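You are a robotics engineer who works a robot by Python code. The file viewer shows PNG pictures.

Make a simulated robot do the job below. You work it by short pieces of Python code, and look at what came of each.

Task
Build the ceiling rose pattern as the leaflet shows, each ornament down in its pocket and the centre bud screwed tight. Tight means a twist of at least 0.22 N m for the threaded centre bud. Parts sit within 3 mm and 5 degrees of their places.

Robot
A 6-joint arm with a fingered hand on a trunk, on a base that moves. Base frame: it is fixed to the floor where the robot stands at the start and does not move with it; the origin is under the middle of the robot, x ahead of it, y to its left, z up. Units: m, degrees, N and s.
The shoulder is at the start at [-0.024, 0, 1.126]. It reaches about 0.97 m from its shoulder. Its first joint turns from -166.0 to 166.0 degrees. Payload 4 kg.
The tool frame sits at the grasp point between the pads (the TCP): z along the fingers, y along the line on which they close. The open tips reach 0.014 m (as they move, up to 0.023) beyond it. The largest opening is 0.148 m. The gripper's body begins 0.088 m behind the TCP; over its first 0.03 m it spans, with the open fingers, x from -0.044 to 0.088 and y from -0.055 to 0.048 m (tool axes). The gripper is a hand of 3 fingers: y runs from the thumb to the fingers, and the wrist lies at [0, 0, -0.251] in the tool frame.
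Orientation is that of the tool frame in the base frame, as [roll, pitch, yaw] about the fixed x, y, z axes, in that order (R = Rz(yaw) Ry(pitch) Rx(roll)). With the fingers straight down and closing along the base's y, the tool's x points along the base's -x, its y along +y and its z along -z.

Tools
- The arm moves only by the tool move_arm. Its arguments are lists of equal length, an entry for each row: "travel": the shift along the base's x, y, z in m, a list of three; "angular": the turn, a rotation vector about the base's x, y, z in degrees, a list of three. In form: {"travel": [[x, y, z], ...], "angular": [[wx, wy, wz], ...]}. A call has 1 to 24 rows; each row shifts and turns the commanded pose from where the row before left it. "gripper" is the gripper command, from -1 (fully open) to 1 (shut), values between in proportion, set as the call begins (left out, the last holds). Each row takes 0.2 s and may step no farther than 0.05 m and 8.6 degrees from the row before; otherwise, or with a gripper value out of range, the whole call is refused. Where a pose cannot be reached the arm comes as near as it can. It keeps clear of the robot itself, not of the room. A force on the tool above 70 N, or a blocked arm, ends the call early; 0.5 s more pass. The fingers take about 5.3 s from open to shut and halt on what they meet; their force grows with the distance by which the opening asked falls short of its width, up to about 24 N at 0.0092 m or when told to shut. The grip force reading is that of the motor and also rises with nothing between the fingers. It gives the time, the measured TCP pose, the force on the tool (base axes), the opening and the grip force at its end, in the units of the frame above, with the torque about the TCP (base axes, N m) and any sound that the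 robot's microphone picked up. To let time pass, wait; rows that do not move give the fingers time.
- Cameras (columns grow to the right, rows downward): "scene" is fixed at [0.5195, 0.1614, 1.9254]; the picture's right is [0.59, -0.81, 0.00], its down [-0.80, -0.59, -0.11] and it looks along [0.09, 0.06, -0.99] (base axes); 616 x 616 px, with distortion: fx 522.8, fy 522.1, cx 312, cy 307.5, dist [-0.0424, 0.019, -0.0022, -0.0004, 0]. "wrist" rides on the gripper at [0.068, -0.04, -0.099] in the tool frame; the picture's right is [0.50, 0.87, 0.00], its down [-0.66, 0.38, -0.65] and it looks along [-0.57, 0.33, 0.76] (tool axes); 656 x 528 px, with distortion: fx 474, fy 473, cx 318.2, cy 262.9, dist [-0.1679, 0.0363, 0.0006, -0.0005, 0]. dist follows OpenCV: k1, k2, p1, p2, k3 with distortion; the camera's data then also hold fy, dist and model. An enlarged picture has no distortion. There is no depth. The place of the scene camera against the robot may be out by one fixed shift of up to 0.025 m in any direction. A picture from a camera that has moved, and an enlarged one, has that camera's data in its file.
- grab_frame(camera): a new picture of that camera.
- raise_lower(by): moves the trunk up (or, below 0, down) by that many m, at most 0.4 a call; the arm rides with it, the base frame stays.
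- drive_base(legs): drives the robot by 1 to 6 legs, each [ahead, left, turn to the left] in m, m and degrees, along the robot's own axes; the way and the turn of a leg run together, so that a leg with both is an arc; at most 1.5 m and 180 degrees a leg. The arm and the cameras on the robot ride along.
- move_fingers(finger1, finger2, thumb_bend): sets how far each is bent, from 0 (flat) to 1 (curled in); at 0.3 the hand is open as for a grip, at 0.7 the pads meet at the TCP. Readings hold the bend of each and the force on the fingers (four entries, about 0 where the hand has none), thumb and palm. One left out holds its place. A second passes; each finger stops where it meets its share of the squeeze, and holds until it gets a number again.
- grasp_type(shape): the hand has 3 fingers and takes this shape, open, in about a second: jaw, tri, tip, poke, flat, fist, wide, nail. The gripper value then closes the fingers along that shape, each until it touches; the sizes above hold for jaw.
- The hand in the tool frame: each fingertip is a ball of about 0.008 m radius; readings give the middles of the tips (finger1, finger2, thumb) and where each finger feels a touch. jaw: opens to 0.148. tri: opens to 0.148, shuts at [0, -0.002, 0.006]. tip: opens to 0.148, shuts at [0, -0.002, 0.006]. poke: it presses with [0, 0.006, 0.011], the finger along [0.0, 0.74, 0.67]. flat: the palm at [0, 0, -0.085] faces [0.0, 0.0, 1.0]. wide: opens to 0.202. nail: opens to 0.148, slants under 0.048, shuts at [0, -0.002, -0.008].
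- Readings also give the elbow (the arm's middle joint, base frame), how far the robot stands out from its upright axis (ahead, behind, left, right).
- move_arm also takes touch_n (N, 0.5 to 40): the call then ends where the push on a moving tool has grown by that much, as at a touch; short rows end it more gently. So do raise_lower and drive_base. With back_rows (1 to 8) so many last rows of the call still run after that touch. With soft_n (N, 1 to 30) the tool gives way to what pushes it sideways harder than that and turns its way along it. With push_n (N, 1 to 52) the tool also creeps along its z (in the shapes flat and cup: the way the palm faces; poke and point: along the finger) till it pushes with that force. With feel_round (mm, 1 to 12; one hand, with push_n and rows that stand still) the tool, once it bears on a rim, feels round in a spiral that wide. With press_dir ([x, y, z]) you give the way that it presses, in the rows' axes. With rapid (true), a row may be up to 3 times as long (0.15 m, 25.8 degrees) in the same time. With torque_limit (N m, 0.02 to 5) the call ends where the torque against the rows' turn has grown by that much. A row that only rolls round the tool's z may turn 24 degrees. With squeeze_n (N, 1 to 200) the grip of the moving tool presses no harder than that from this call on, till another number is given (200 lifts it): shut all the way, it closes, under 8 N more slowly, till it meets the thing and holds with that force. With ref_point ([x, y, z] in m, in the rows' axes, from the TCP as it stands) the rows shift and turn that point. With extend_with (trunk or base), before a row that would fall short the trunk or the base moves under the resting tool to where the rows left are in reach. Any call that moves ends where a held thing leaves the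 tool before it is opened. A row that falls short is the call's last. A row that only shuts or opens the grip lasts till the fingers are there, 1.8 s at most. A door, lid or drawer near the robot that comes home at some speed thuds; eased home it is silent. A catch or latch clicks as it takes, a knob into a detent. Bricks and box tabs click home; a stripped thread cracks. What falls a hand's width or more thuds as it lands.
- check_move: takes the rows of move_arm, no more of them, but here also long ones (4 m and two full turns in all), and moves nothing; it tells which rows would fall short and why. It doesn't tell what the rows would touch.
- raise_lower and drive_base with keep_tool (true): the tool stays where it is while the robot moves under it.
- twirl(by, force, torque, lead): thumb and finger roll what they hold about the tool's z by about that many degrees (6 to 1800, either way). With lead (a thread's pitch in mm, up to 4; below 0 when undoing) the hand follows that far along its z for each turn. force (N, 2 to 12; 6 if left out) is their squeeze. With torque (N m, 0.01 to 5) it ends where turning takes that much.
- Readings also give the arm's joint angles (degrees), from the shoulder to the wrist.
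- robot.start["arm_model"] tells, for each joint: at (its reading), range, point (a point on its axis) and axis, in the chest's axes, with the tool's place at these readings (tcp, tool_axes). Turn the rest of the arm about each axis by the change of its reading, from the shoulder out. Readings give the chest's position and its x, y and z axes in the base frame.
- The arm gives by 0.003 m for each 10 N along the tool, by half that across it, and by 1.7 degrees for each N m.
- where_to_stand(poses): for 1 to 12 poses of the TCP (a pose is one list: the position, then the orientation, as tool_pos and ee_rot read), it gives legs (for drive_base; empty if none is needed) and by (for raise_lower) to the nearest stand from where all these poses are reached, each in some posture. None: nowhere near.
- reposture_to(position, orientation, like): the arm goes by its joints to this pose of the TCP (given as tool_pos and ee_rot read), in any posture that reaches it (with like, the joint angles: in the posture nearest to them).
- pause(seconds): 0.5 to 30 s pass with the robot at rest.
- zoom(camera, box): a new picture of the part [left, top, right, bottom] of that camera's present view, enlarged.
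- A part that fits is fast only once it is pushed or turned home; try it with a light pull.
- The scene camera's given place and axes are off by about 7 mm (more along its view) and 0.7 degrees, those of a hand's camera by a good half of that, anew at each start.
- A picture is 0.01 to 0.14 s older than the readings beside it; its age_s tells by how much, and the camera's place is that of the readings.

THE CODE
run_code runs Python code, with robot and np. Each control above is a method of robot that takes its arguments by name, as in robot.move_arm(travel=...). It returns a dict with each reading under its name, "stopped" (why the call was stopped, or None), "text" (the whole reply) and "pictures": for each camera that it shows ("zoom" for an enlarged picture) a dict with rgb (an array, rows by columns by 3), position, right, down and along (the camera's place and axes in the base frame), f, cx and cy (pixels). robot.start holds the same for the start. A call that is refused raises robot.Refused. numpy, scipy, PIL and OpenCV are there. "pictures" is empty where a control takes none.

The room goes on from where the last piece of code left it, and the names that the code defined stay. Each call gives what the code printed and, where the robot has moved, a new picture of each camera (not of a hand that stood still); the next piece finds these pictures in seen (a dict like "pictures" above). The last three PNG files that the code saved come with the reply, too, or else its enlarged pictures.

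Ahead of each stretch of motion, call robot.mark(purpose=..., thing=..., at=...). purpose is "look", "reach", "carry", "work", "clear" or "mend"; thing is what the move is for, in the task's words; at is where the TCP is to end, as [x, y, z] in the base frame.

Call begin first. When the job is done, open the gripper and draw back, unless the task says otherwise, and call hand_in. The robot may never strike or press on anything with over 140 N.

Request:
begin()

```text
The code runs in /workdir/runs/start0.
clock: 0.0
tool_pos: [0.3411, -0.0567, 1.1166]
ee_rot: [180.0, 0.0, -179.9]
wrist_force: [0.2, 0.2, 0.3]
torque: [-0.01, 0.01, 0.03]
gripper_width: 0.1477
gripper_force: 0.1
shape: jaw
bend: [0.3, 0.3, 0.3]
finger forces: [0.0, 0.1, 0.1, 0.0, 0.0, 0.0]
fingertips: [[0.0709, 0.0406, 0.0062], [-0.0714, 0.0411, 0.0064], [0.0005, -0.082, 0.0062]]
joint angles: [9.7, -6.0, 0.0, 117.0, 1.5, 61.5, -100.3]
elbow: [0.0247, 0.0008, 1.4992]
trunk travel left (down, up): [-0.275, 0.042]
robot x, y, heading: [-0.0016, 0.0028, 0.3]
stands out: [0.424, 0.278, 0.333, 0.26]
chest position: [-0.0544, -0.001, 1.1301]
chest axes: [[0.9913, 0.0, -0.1319], [0.0, 1.0, 0.0], [0.1319, 0.0, 0.9913]]
at 0 s; pictures: scene, wrist
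```

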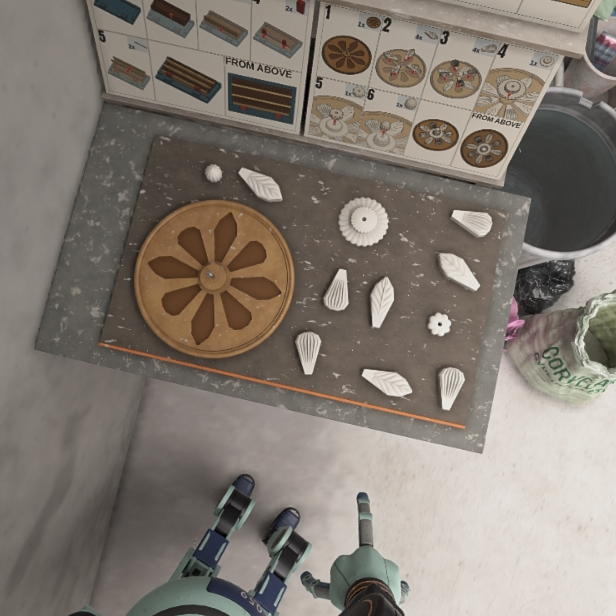

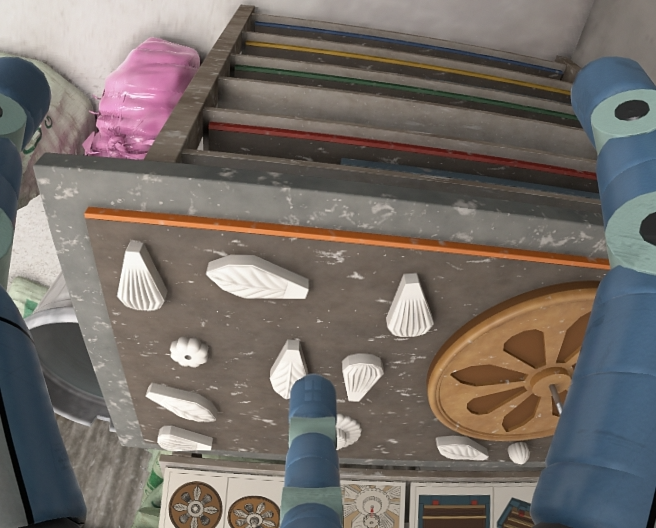

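```python
from PIL import Image
print({k:(v if k not in('pictures',) else None) for k,v in robot.start.items()})
def Z(cam,box,name):
    r=robot.zoom(camera=cam,box=box)
    p=r['pictures']['zoom']
    Image.fromarray(p['rgb']).save(name+'.png')
    print(name,p['rgb'].shape,{k:v for k,v in p.items() if k!='rgb'})
    return p
z1=Z('scene',[305,0,555,190],'leaf')
z2=Z('scene',[315,0,435,100],'leaf1')
z3=Z('scene',[425,20,545,120],'leaf2')
```

```text
{'stopped': None, 'text': 'clock: 0.0\ntool_pos: [0.3411, -0.0567, 1.1166]\nee_rot: [180.0, 0.0, -179.9]\nwrist_force: [0.2, 0.2, 0.3]\ntorque: [-0.01, 0.01, 0.03]\ngripper_width: 0.1477\ngripper_force: 0.1\nshape: jaw\nbend: [0.3, 0.3, 0.3]\nfinger forces: [0.0, 0.1, 0.1, 0.0, 0.0, 0.0]\nfingertips: [[0.0709, 0.0406, 0.0062], [-0.0714, 0.0411, 0.0064], [0.0005, -0.082, 0.0062]]\njoint angles: [9.7, -6.0, 0.0, 117.0, 1.5, 61.5, -100.3]\nelbow: [0.0247, 0.0008, 1.4992]\ntrunk travel left (down, up): [-0.275, 0.042]\nrobot x, y, heading: [-0.0016, 0.0028, 0.3]\nstands out: [0.424, 0.278, 0.333, 0.26]\nchest position: [-0.0544, -0.001, 1.1301]\nchest axes: [[0.9913, 0.0, -0.1319], [0.0, 1.0, 0.0], [0.1319, 0.0, 0.9913]]', 'clock': 0.0, 'tool_pos': [0.3411, -0.0567, 1.1166], 'ee_rot': [180.0, 0.0, -179.9], 'wrist_force': [0.2, 0.2, 0.3], 'torque': [-0.01, 0.01, 0.03], 'gripper_width': 0.1477, 'gripper_force': 0.1, 'shape': 'jaw', 'bend': [0.3, 0.3, 0.3], 'finger forces': [0.0, 0.1, 0.1, 0.0, 0.0, 0.0], 'fingertips': [[0.0709, 0.0406, 0.0062], [-0.0714, 0.0411, 0.0064], [0.0005, -0.082, 0.0062]], 'joint angles': [9.7, -6.0, 0.0, 117.0, 1.5, 61.5, -100.3], 'elbow': [0.0247, 0.0008, 1.4992], 'trunk travel left (down, up)': [-0.275, 0.042], 'robot x, y, heading': [-0.0016, 0.0028, 0.3], 'stands out': [0.424, 0.278, 0.333, 0.26], 'chest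 position': [-0.0544, -0.001, 1.1301], 'chest axes': [[0.9913, 0.0, -0.1319], [0.0, 1.0, 0.0], [0.1319, 0.0, 0.9913]], 'pictures': None, 'arm_model': {'at': [9.74, -5.99, 0.0, 117.03, 1.45, 61.48, -100.34], 'range': [[-164.0, 164.0], [-84.0, 118.0], [0.0, 0.0], [2.0, 147.0], [-164.0, 164.0], [-115.0, 115.0], [-172.0, 172.0]], 'point': [[0.03, 0.0, -0.1675], [0.03, 0.0, 0.0], [0.0185, 0.002, 0.1117], [0.0288, 0.0002, 0.3763], [0.144, -0.0196, 0.3721], [0.3601, -0.0566, 0.2877], [0.3694, -0.0566, 0.2183]], 'axis': [[0.0, 0.0, -1.0], [0.1691, 0.9856, 0.0], [0.0, 0.0, 0.0], [0.1691, 0.9856, 0.0], [0.9199, -0.1578, -0.3591], [0.178, 0.9837, 0.0237], [0.1321, -0.0001, -0.9912]], 'slides': [False, False, False, False, False, False, False], 'tcp': [0.3932, -0.0567, 0.0392], 'tool_axes': [[-0.9912, 0.0001, -0.1321], [0.0001, 1.0, -0.0001], [0.1321, -0.0001, -0.9912]]}}
leaf (616, 616, 3) {'position': array([0.5195, 0.1614, 1.9254]), 'right': array([ 0.5899, -0.8075,  0.    ]), 'down': array([-0.8026, -0.5864, -0.1092]), 'along': array([ 0.0882,  0.0644, -0.994 ]), 'f': 1267.8, 'cx': 16.9, 'cy': 778.2, 'age_s': 0.038}
leaf1 (616, 616, 3) {'position': array([0.5195, 0.1614, 1.9254]), 'right': array([ 0.5899, -0.8075,  0.    ]), 'down': array([-0.8026, -0.5864, -0.1092]), 'along': array([ 0.0882,  0.0644, -0.994 ]), 'f': 2649.7, 'cx': -15.3, 'cy': 1624.8, 'age_s': 0.038}
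leaf2 (616, 616, 3) {'position': array([0.5195, 0.1614, 1.9254]), 'right': array([ 0.5899, -0.8075,  0.    ]), 'down': array([-0.8026, -0.5864, -0.1092]), 'along': array([ 0.0882,  0.0644, -0.994 ]), 'f': 2620.9, 'cx': -570.0, 'cy': 1511.4, 'age_s': 0.038}
at 0 s; pictures: leaf.png, leaf1.png, leaf2.png
```

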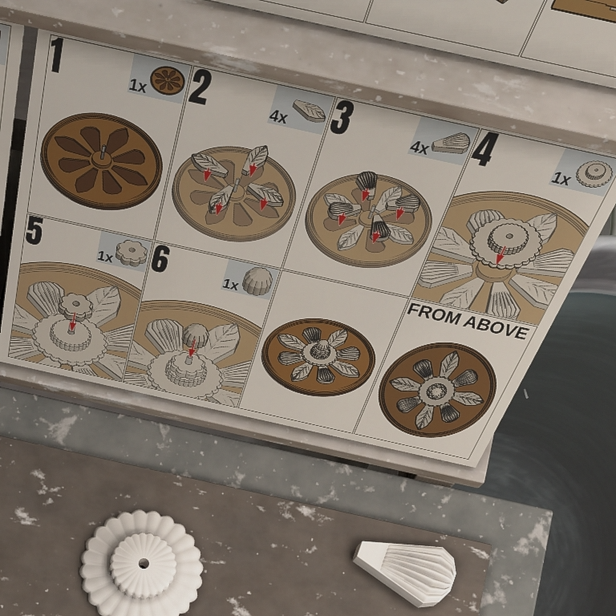

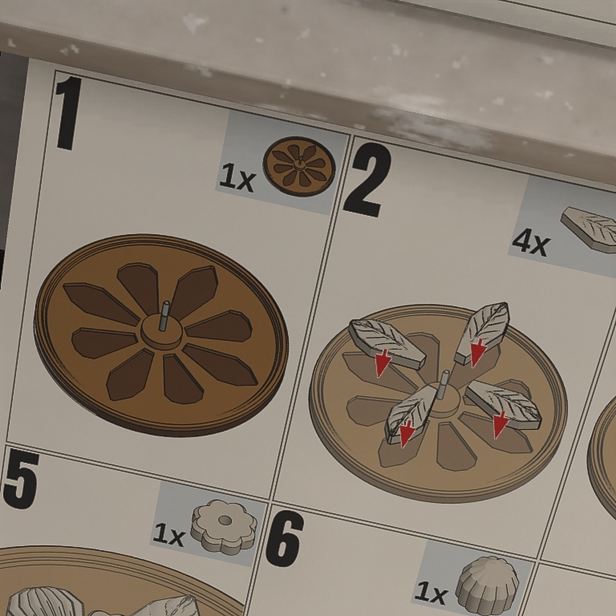

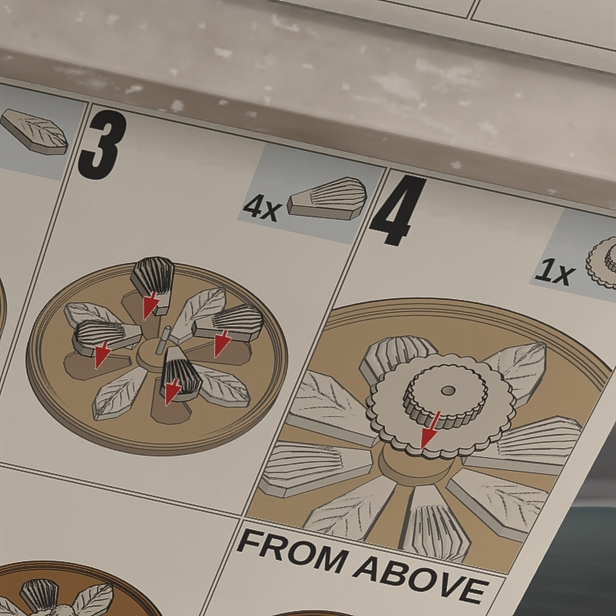

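```python
z4=Z('scene',[303,68,415,180],'leaf3')
z5=Z('scene',[405,85,520,200],'leaf4')
z6=Z('scene',[125,190,305,370],'plate')
```

```text
leaf3 (616, 616, 3) {'position': array([0.5195, 0.1614, 1.9254]), 'right': array([ 0.5899, -0.8075,  0.    ]), 'down': array([-0.8026, -0.5864, -0.1092]), 'along': array([ 0.0882,  0.0644, -0.994 ]), 'f': 2837.0, 'cx': 50.7, 'cy': 1309.5, 'age_s': 0.038}
leaf4 (616, 616, 3) {'position': array([0.5195, 0.1614, 1.9254]), 'right': array([ 0.5899, -0.8075,  0.    ]), 'down': array([-0.8026, -0.5864, -0.1092]), 'along': array([ 0.0882,  0.0644, -0.994 ]), 'f': 2749.9, 'cx': -490.3, 'cy': 1182.9, 'age_s': 0.038}
plate (616, 616, 3) {'position': array([0.5195, 0.1614, 1.9254]), 'right': array([ 0.5899, -0.8075,  0.    ]), 'down': array([-0.8026, -0.5864, -0.1092]), 'along': array([ 0.0882,  0.0644, -0.994 ]), 'f': 1777.1, 'cx': 639.5, 'cy': 401.3, 'age_s': 0.038}
at 0 s; pictures: leaf3.png, leaf4.png, plate.png
```

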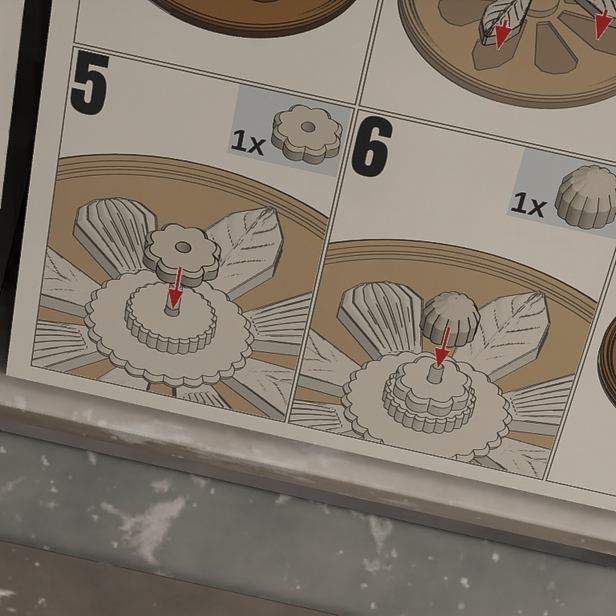

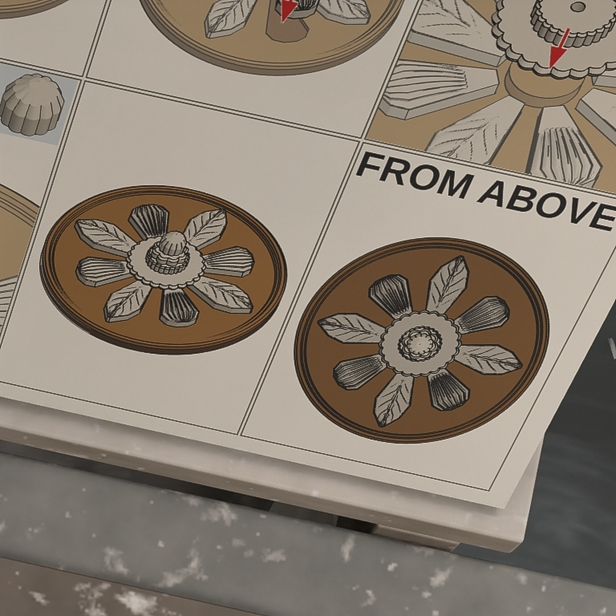

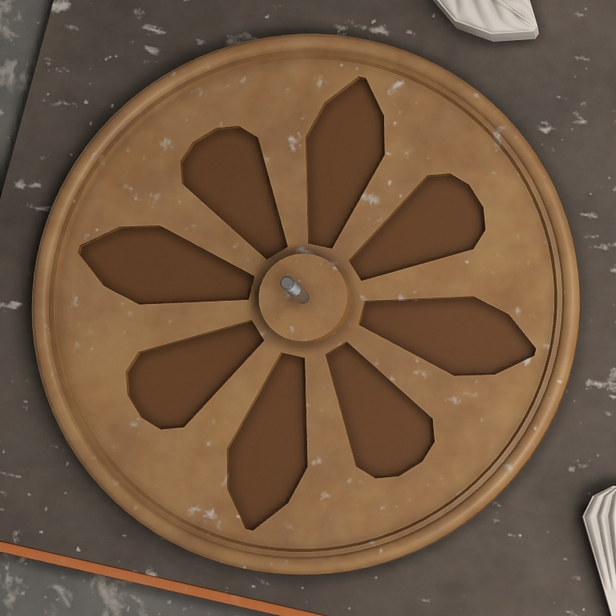

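```python
z7=Z('scene',[190,140,300,250],'p1')
z8=Z('scene',[280,180,500,420],'p2')
z9=Z('wrist',[80,200,400,520],'p3')
print({k:{a:b for a,b in v.items() if a!='rgb'} for k,v in robot.start['pictures'].items()})
```

```text
p1 (616, 616, 3) {'position': array([0.5195, 0.1614, 1.9254]), 'right': array([ 0.5899, -0.8075,  0.    ]), 'down': array([-0.8026, -0.5864, -0.1092]), 'along': array([ 0.0882,  0.0644, -0.994 ]), 'f': 2907.7, 'cx': 682.2, 'cy': 936.3, 'age_s': 0.038}
p2 (616, 616, 3) {'position': array([0.5195, 0.1614, 1.9254]), 'right': array([ 0.5899, -0.8075,  0.    ]), 'down': array([-0.8026, -0.5864, -0.1092]), 'along': array([ 0.0882,  0.0644, -0.994 ]), 'f': 1330.3, 'cx': 107.5, 'cy': 326.4, 'age_s': 0.038}
p3 (527, 656, 3) {'position': array([ 0.2729, -0.0967,  1.2159]), 'right': array([-4.994e-01,  8.664e-01,  4.000e-04]), 'down': array([0.6564, 0.3781, 0.6528]), 'along': array([ 0.5655,  0.3262, -0.7576]), 'f': 713.2, 'cx': 460.5, 'cy': 99.4, 'age_s': 0.028}
{'scene': {'position': array([0.5195, 0.1614, 1.9254]), 'right': array([ 0.5899, -0.8075,  0.    ]), 'down': array([-0.8026, -0.5864, -0.1092]), 'along': array([ 0.0882,  0.0644, -0.994 ]), 'f': 522.8, 'cx': 312.0, 'cy': 307.5, 'fy': 522.1, 'dist': array([-0.0424,  0.019 , -0.0022, -0.0004,  0.    ]), 'model': 'radial', 'age_s': 0.038}, 'wrist': {'position': array([ 0.2729, -0.0967,  1.2159]), 'right': array([-4.994e-01,  8.664e-01,  4.000e-04]), 'down': array([0.6564, 0.3781, 0.6528]), 'along': array([ 0.5655,  0.3262, -0.7576]), 'f': 474.0, 'cx': 318.2, 'cy': 262.9, 'fy': 473.0, 'dist': array([-0.1679,  0.0363,  0.0006, -0.0005,  0.    ]), 'model': 'radial', 'age_s': 0.028}}
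at 0 s; pictures: p1.png, p2.png, p3.png
```

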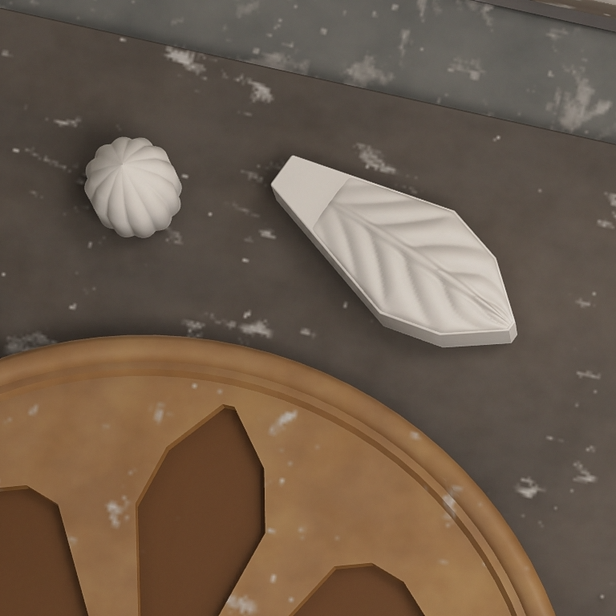

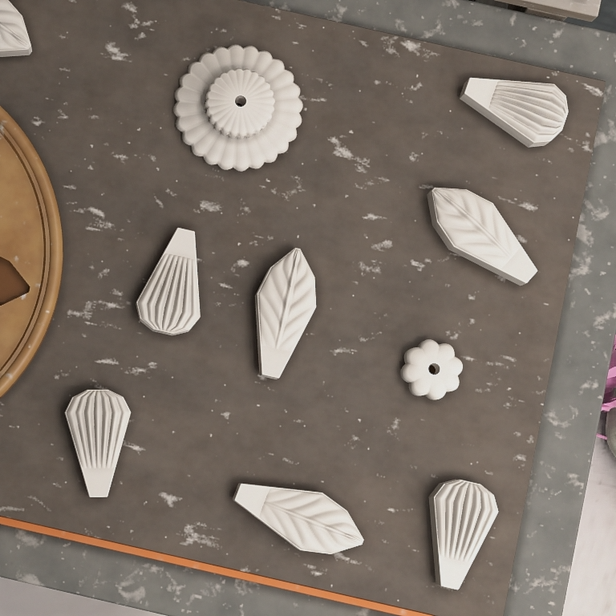

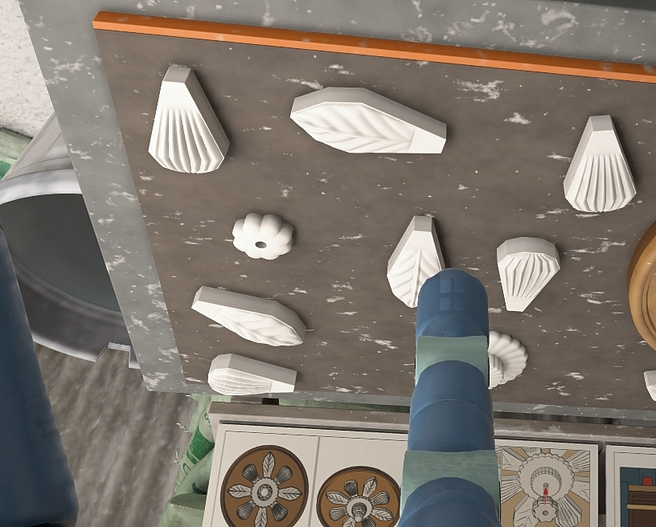

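```python
import cv2
from scipy.spatial.transform import Rotation as Rot
from scipy.optimize import least_squares
np.set_printoptions(precision=4,suppress=True,linewidth=160)
def camR(p):
    R=np.array([p['right'],p['down'],p['along']],float).T
    U,_,Vt=np.linalg.svd(R); return U@Vt
def KD(p):
    K=np.array([[p['f'],0,p['cx']],[0,p.get('fy',p['f']),p['cy']],[0,0,1]],float)
    D=np.array(p.get('dist',np.zeros(5)),float)
    return K,D
def rays(p,uv):
    uv=np.asarray(uv,float).reshape(-1,1,2)
    K,D=KD(p)
    n=cv2.undistortPointsIter(uv,K,D,None,None,(3,50,1e-9)).reshape(-1,2)
    d=np.c_[n,np.ones(len(n))]@camR(p).T
    return d/np.linalg.norm(d,axis=1)[:,None]
def onz(p,uv,z):
    d=rays(p,uv); o=np.array(p['position'])
    return o+d*((z-o[2])/d[:,2])[:,None]
def proj(p,P):
    P=np.asarray(P,float).reshape(-1,3)
    c=(P-np.array(p['position']))@camR(p)
    K,D=KD(p)
    x=c[:,0]/c[:,2]; y=c[:,1]/c[:,2]; r2=x*x+y*y
    k=1+D[0]*r2+D[1]*r2*r2+D[4]*r2**3
    xd=x*k+2*D[2]*x*y+D[3]*(r2+2*x*x); yd=y*k+D[2]*(r2+2*y*y)+2*D[3]*x*y
    return np.c_[K[0,0]*xd+K[0,2],K[1,1]*yd+K[1,2]]
def tri(obs):
    A=np.zeros((3,3));b=np.zeros(3);L=[]
    for p,uv in obs:
        d=rays(p,uv)[0];o=np.array(p['position']);M=np.eye(3)-np.outer(d,d);A+=M;b+=M@o;L.append((M,o))
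    X=np.linalg.solve(A,b)
    return X,[np.linalg.norm(M@(X-o)) for M,o in L]
S0=robot.start['pictures']['scene'];W0=robot.start['pictures']['wrist']
print('small ros hole',tri([(z8,(433.5,369)),(z9,(261,244))]))
print('leaf tip',tri([(z8,(362,540)),(z9,(292,117))]))
print('leaf base corner',tri([(z8,(240,484)),(z9,(441,153))]))
print('shell base',tri([(z8,(107,497)),(z9,(592,131))]))
print('shell base',tri([(z8,(88,497)),(z9,(614,131))]))
print('shell base',tri([(z8,(458,589)),(z9,(163,81))]))
print('orange end',tri([(S0,(464,427)),(W0,(86,211))]))
print('table corner',tri([(S0,(482,452)),(W0,(34,166))]))
print('stud top',tri([(z6,(287,284)),(W0,(560,412))]))
```

```text
small ros hole (array([ 0.7408, -0.0037,  0.8653]), [np.float64(0.0034516118799333686), np.float64(0.0034516118799334133)])
leaf tip (array([ 0.5958, -0.0333,  0.8718]), [np.float64(0.0030337016635482226), np.float64(0.0030337016635482803)])
leaf base corner (array([0.5763, 0.0681, 0.8706]), [np.float64(0.004482731108470569), np.float64(0.004482731108470485)])
shell base (array([0.5078, 0.1464, 0.8695]), [np.float64(0.005679063825907385), np.float64(0.005679063825907529)])
shell base (array([0.4994, 0.1584, 0.8707]), [np.float64(0.006002619693136042), np.float64(0.0060026196931361395)])
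shell base (array([ 0.6084, -0.1147,  0.8716]), [np.float64(0.0020564834005142143), np.float64(0.0020564834005142984)])
orange end (array([ 0.5997, -0.1651,  0.85  ]), [np.float64(0.0021656970403586603), np.float64(0.00216569704035872)])
table corner (array([ 0.5801, -0.2257,  0.8422]), [np.float64(0.0016122186347246397), np.float64(0.0016122186347247922)])
stud top (array([0.5521, 0.4251, 0.9166]), [np.float64(0.009529409125368909), np.float64(0.00952940912536912)])
at 0 s; pictures: none, as the robot has not moved
```

```python
def ortho(p,z,c,half,res,ang=0.0):
    # picture up = direction ang (deg from +x), left = +90 from that
    hx,hy=(half,half) if np.isscalar(half) else half
    nx=int(round(2*hy/res));ny=int(round(2*hx/res))
    a=np.radians(ang);e1=np.array([np.cos(a),np.sin(a)]);e2=np.array([-np.sin(a),np.cos(a)])
    jj,ii=np.meshgrid(np.arange(nx),np.arange(ny))
    XY=np.array(c[:2])+(hx-ii[...,None]*res)*e1+(hy-jj[...,None]*res)*e2
    P=np.concatenate([XY,np.full((ny,nx,1),z)],-1).reshape(-1,3)
    uv=proj(p,P).reshape(ny,nx,2).astype(np.float32)
    return cv2.remap(p['rgb'],uv[...,0],uv[...,1],cv2.INTER_CUBIC)
o=ortho(S0,0.85,(0.5,0.2),0.7,0.0015).copy()
for x in np.arange(-0.2,1.21,0.1):
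    r=int((1.2-x)/0.0015);cv2.line(o,(0,r),(o.shape[1],r),(255,255,0),1);cv2.putText(o,'%.1f'%x,(2,r-2),0,0.4,(255,0,0))
for y in np.arange(-0.5,0.91,0.1):
    c=int((0.9-y)/0.0015);cv2.line(o,(c,0),(c,o.shape[0]),(255,255,0),1);cv2.putText(o,'%.1f'%y,(c+2,12),0,0.4,(255,0,0))
Image.fromarray(o).save('o.png')
print(onz(S0,[(482,452),(35,349),(530,198),(105,103)],0.845))
zz=Z('scene',[100,416,420,616],'rob')
```

```text
[[ 0.5799 -0.223   0.845 ]
 [ 0.2042  0.6454  0.845 ]
 [ 1.0819 -0.007   0.845 ]
 [ 0.7118  0.8641  0.845 ]]
rob (616, 616, 3) {'position': array([0.5195, 0.1614, 1.9254]), 'right': array([ 0.5899, -0.8075,  0.    ]), 'down': array([-0.8026, -0.5864, -0.1092]), 'along': array([ 0.0882,  0.0644, -0.994 ]), 'f': 987.8, 'cx': 408.2, 'cy': 9.4, 'age_s': 0.038}
at 0 s; pictures: o.png, rob.png
```

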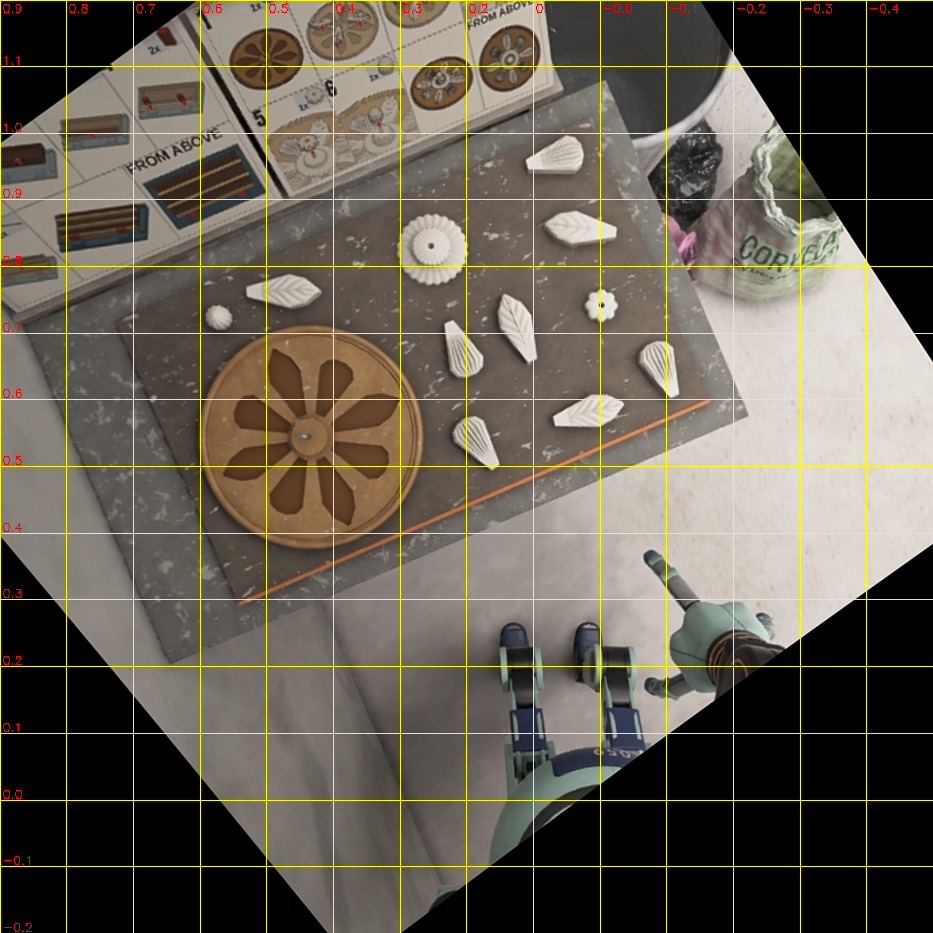

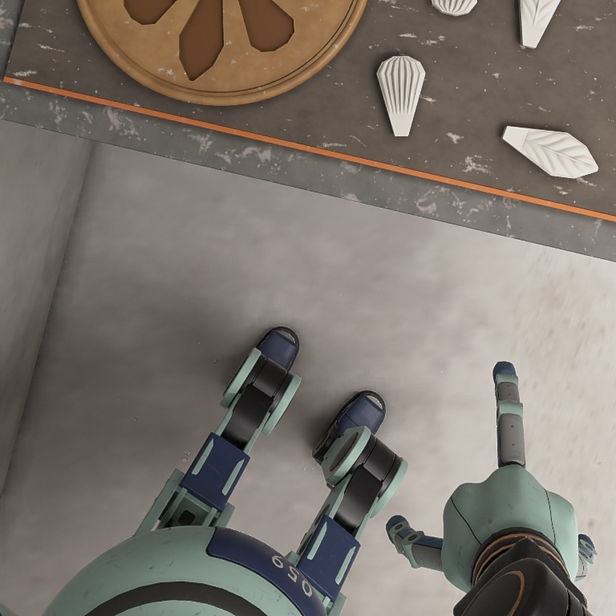

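```python
def ZS(P,half=51,cam='scene',ref=None):
    ref=ref or S0
    u,v=proj(ref,P)[0]
    H,W=ref['rgb'].shape[:2]
    hv=half*H/W
    u=min(max(u,half),W-half);v=min(max(v,hv),H-hv)
    return robot.zoom(camera=cam,box=[int(round(u-half)),int(round(v-hv)),int(round(u+half)),int(round(v+hv))])['pictures']['zoom']
pix={'L1':(261,185),'L2':(382,301),'L3':(387,382),'L4':(459,272),'S1':(308,352),'S2':(337,291),'S3':(451,388),'S4':(472,222),'R':(364,221),'r':(439,324),'B':(213,173)}
P0={k:onz(S0,v,0.865)[0] for k,v in pix.items()}
ZP={k:ZS(P0[k]) for k in P0}
for k in P0: print(k,P0[k])
def sheet(ims,n):
    h=max(i.shape[0] for i in ims);w=max(i.shape[1] for i in ims)
    rows=(len(ims)+n-1)//n
    o=np.zeros((rows*h,n*w,3),np.uint8)
    for k,i in enumerate(ims): o[(k//n)*h:(k//n)*h+i.shape[0],(k%n)*w:(k%n)*w+i.shape[1]]=i
    return o
def save(im,n): Image.fromarray(np.ascontiguousarray(im)).save(n+'.png')
def crop(im,c,h,s): 
    return cv2.resize(im[c[1]-h:c[1]+h,c[0]-h:c[0]+h],None,fx=s,fy=s,interpolation=cv2.INTER_CUBIC)
save(sheet([crop(ZP[k]['rgb'],(308,308),200,1.5) for k in ['L1','L2','L3','L4']],2),'a')
save(sheet([crop(ZP[k]['rgb'],(308,308),200,1.5) for k in ['S1','S2','S3','S4']],2),'b')
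WZ={k:ZS(P0[k],60,'wrist',W0) for k in P0}
save(sheet([WZ[k]['rgb'] for k in ['L3','S1','S3','r','L1','S4']],2),'c')
```

```text
L1 [0.7594 0.4691 0.865 ]
L2 [0.7088 0.1224 0.865 ]
L3 [0.5806 0.0189 0.865 ]
L4 [0.8519 0.0286 0.865 ]
S1 [0.5356 0.1831 0.865 ]
S2 [0.6713 0.2088 0.865 ]
S3 [ 0.6467 -0.0928  0.865 ]
S4 [0.9555 0.0663 0.865 ]
R [0.8237 0.2496 0.865 ]
r [0.7389 0.0009 0.865 ]
B [0.7208 0.5666 0.865 ]
at 0 s; pictures: a.png, b.png, c.png
```

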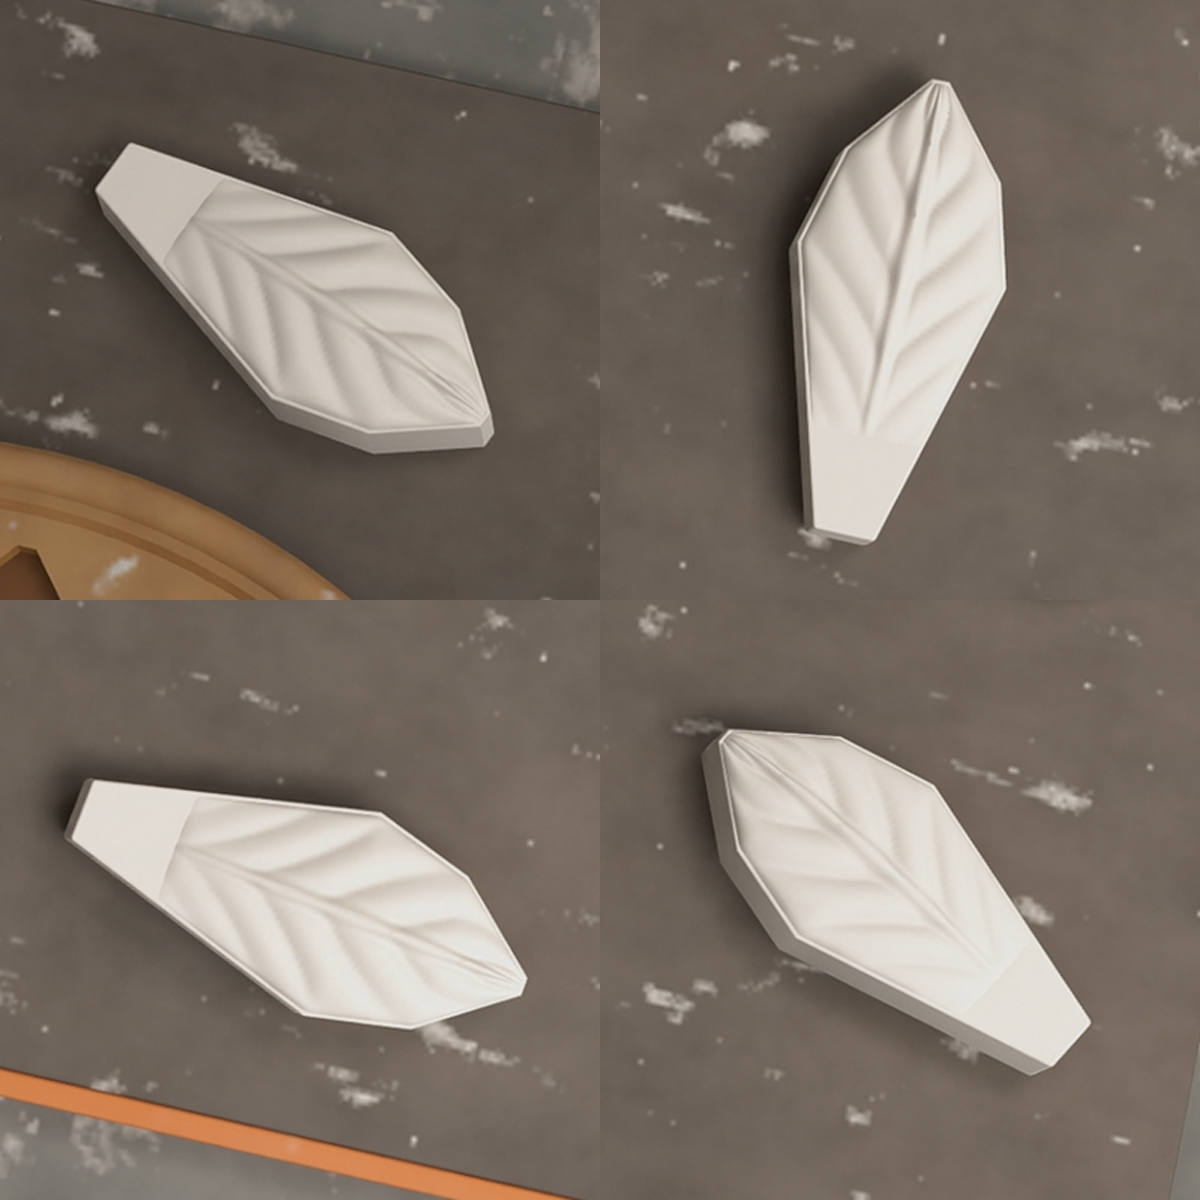

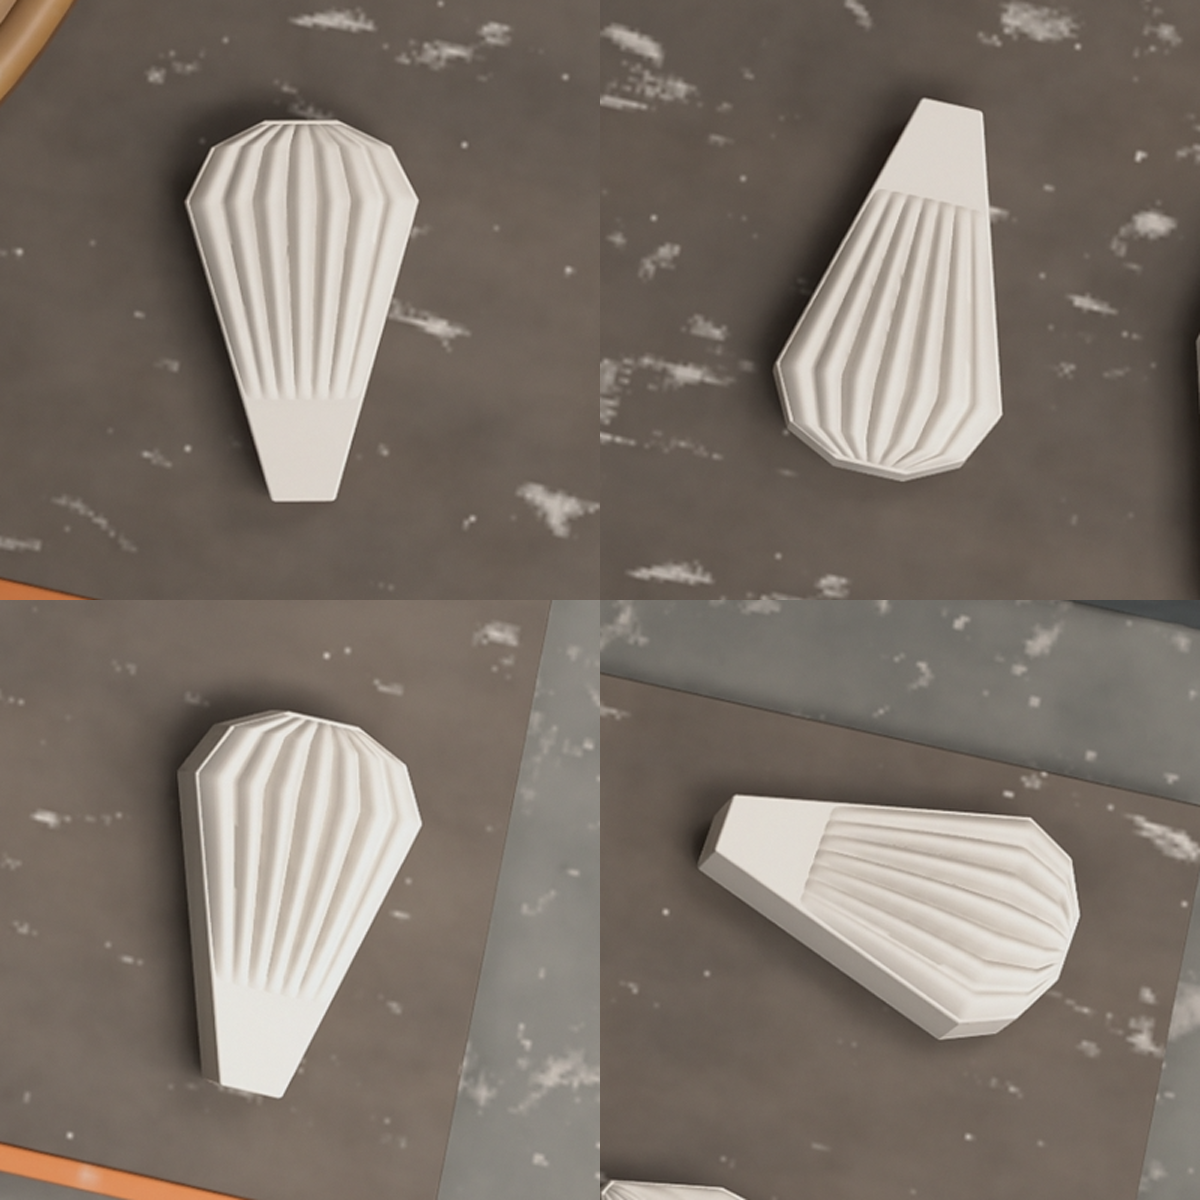

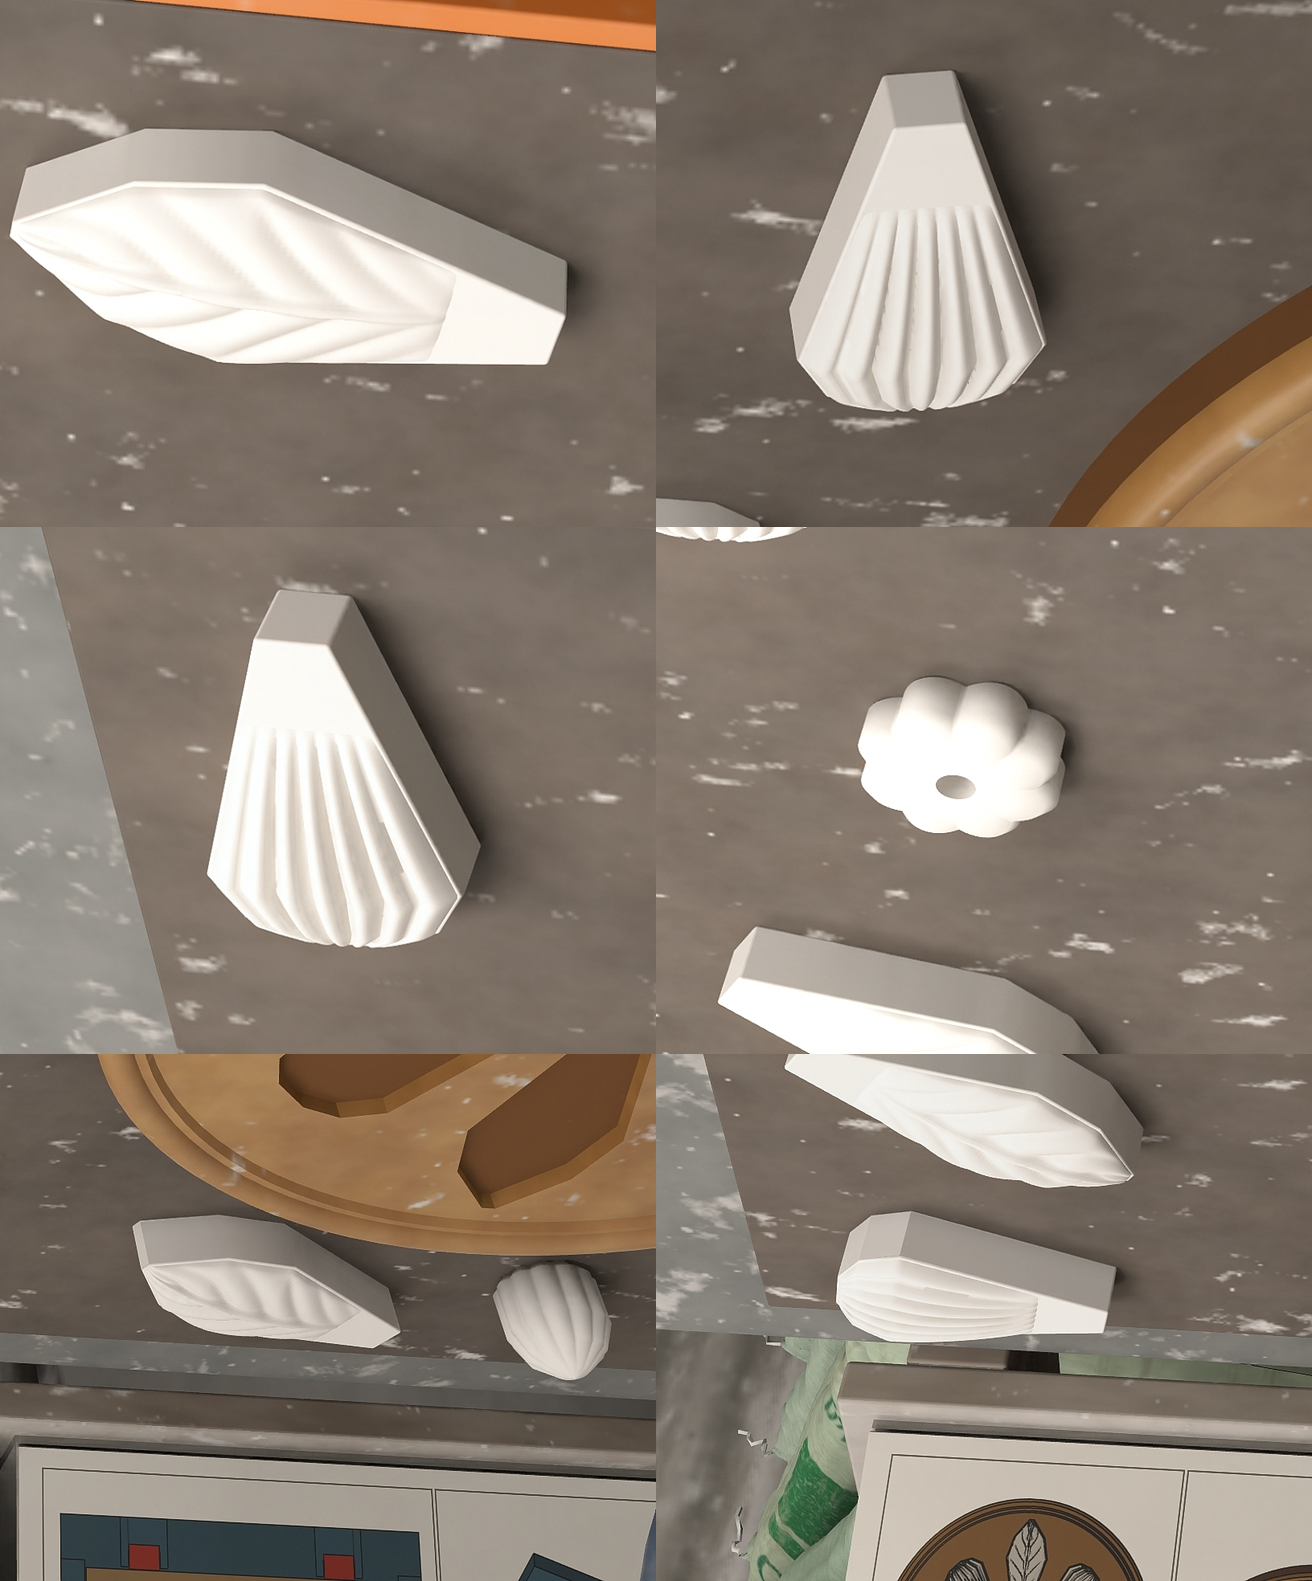

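```python
def uncrop(uv,k):
    uv=np.array(uv,float)-np.array([(k%2)*600,(k//2)*600])
    return (uv+0.5)/1.5-0.5+108
V={}
V['L1']=uncrop([(96,190),(273,397),(372,432),(479,427),(490,413),(460,308),(392,232),(131,142)],0)
V['L2']=uncrop([(877,540),(1006,288),(1001,185),(950,83),(932,79),(845,151),(799,244),(813,527)],1)
V['L3']=uncrop([(71,839),(306,1015),(410,1029),(521,994),(527,978),(470,878),(383,814),(94,779)],2)
V['L4']=uncrop([(1091,1022),(934,785),(841,737),(731,729),(719,742),(737,849),(795,938),(1050,1067)],3)
V['S1']=uncrop([(336,501),(419,201),(392,147),(337,120),(266,121),(212,148),(186,202),(272,502)],0)
V['S2']=uncrop([(923,97),(777,360),(791,418),(838,457),(906,472),(964,458),(1003,412),(983,111)],1)
V['S3']=uncrop([(282,1099),(422,821),(407,764),(359,725),(291,711),(233,724),(196,771),(220,1085)],2)
V['S4']=uncrop([(714,851),(961,1023),(1019,1017),(1063,979),(1080,916),(1072,859),(1032,817),(734,795)],3)
def frame_of(Q):
    b=(Q[0]+Q[7])/2;t=(Q[3]+Q[4])/2
    a=np.arctan2(*(t-b)[[1,0]])
    R=np.array([[np.cos(a),np.sin(a)],[-np.sin(a),np.cos(a)]])
    return b,np.degrees(a),(Q[:,:2]-b[:2])@R.T
for k in V:
    Q=onz(ZP[k],V[k],0.866);b,a,L=frame_of(Q)
    print(k,b,round(a,1),np.round(L*1000,1).tolist())
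# thickness from wrist views
def height(p,uvb,uvt,z0):
    B=onz(p,uvb,z0)[0];d=rays(p,uvt)[0];o=np.array(p['position'])
    t=np.dot(B[:2]-o[:2],d[:2])/np.dot(d[:2],d[:2]);return (o+t*d)[2]-z0
print(height(WZ['L3'],(274,131),(266,184),0.85),height(WZ['L3'],(146,129),(134,181),0.85),height(WZ['S1'],(953-656,70),(967-656,123),0.85),height(WZ['S3'],(351,595-527),(329,646-527),0.85))
print('pocket depth',height(WZ['L1'],(384,1098-1054),(386,1113-1054),0.86),height(WZ['L1'],(577,1152-1054),(584,1168-1054),0.86))
Q=onz(z6,[(332,248),(384,153),(383,114),(366,79),(360,77),(326,106),(306,140),(308,243)],0.866);print(frame_of(Q))
Q=onz(z6,[(361,279),(471,251),(485,231),(483,204),(469,183),(446,173),(429,176),(349,260)],0.866);print(frame_of(Q))
print('feet',onz(S0,[(247,475),(293,508)],0.04),'knee',onz(S0,[(240,492),(295,535)],0.45))
print('wall',onz(S0,[(147,380),(105,560)],0.0))
save(sheet([crop(ZP[k]['rgb'],(308,308),200,1.5) for k in ['R','r','B']]+[WZ['R']['rgb']],2),'a')
pw=ZS([0.55,0.43,0.88],110,'wrist',W0);save(pw['rgb'],'b')
pt=Z('wrist',[100,0,620,260],'c')
```

```text
L1 [0.7594 0.5237 0.866 ] -88.9 [[0.1, -7.0], [62.9, -23.7], [86.6, -17.3], [106.2, -2.1], [106.3, 2.1], [86.1, 18.6], [62.5, 24.4], [-0.1, 7.0]]
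L2 [0.6581 0.1016 0.866 ] 23.5 [[0.1, -7.3], [62.5, -24.1], [85.3, -18.2], [105.8, -2.1], [105.8, 2.1], [85.2, 18.0], [62.1, 23.8], [-0.1, 7.3]]
L3 [0.5681 0.0695 0.866 ] -75.6 [[0.0, -7.2], [62.8, -24.0], [85.4, -18.3], [105.7, -1.9], [105.7, 1.9], [86.1, 17.9], [62.9, 24.0], [-0.0, 7.2]]
L4 [ 0.8472 -0.0219  0.866 ] 83.1 [[-0.0, -7.1], [62.5, -24.1], [85.6, -17.9], [105.3, -2.1], [105.3, 2.1], [85.8, 18.0], [62.3, 24.4], [0.0, 7.1]]
S1 [0.4997 0.1559 0.866 ] 36.6 [[0.1, -7.1], [66.7, -26.3], [78.9, -20.3], [85.1, -8.0], [85.0, 8.0], [79.0, 20.2], [66.9, 26.0], [-0.1, 7.1]]
S2 [0.7148 0.2253 0.866 ] -156.7 [[-0.1, -7.0], [66.1, -26.1], [78.3, -20.1], [84.6, -7.8], [84.5, 7.8], [78.5, 19.9], [66.3, 26.2], [0.1, 7.0]]
S3 [ 0.6051 -0.1084  0.866 ] 23.3 [[0.0, -7.1], [67.5, -25.8], [79.3, -20.0], [85.4, -7.8], [85.1, 7.8], [79.3, 20.0], [67.1, 26.0], [-0.0, 7.1]]
S4 [0.9467 0.1097 0.866 ] -74.2 [[-0.0, -7.2], [66.8, -26.0], [79.0, -19.9], [85.7, -7.8], [84.7, 7.8], [78.7, 20.1], [66.9, 26.4], [0.0, 7.2]]
0.015116139201932444 0.014893630791408818 0.015327126498462795 0.015472254571821886
pocket depth 0.004797391514061666 0.005411938806626826
(array([0.576 , 0.4423, 0.866 ]), np.float64(23.029595631518205), array([[ 0.0002, -0.0075],
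       [ 0.0643, -0.0239],
       [ 0.0878, -0.0174],
       [ 0.1067, -0.0019],
       [ 0.1071,  0.0019],
       [ 0.0848,  0.0177],
       [ 0.0614,  0.0244],
       [-0.0002,  0.0075]]))
(array([0.5768, 0.4162, 0.866 ]), np.float64(-21.05680777315264), array([[-0.    , -0.0069],
       [ 0.065 , -0.0284],
       [ 0.0787, -0.0226],
       [ 0.0866, -0.0078],
       [ 0.0864,  0.0078],
       [ 0.0779,  0.0206],
       [ 0.0682,  0.0247],
       [ 0.    ,  0.0069]]))
feet [[ 0.0709  0.1173  0.04  ]
 [ 0.0751 -0.0809  0.04  ]] knee [[ 0.1202  0.1149  0.45  ]
 [ 0.1166 -0.0755  0.45  ]]
wall [[ 0.1166  0.6164  0.    ]
 [-0.4805  0.346   0.    ]]
c (527, 656, 3) {'position': array([ 0.2729, -0.0967,  1.2159]), 'right': array([-0.4994,  0.8664,  0.0004]), 'down': array([0.6564, 0.3781, 0.6528]), 'along': array([ 0.5655,  0.3262, -0.7576]), 'f': 530.6, 'cx': 268.7, 'cy': 357.0, 'age_s': 0.028}
at 0 s; pictures: a.png, b.png, c.png
```

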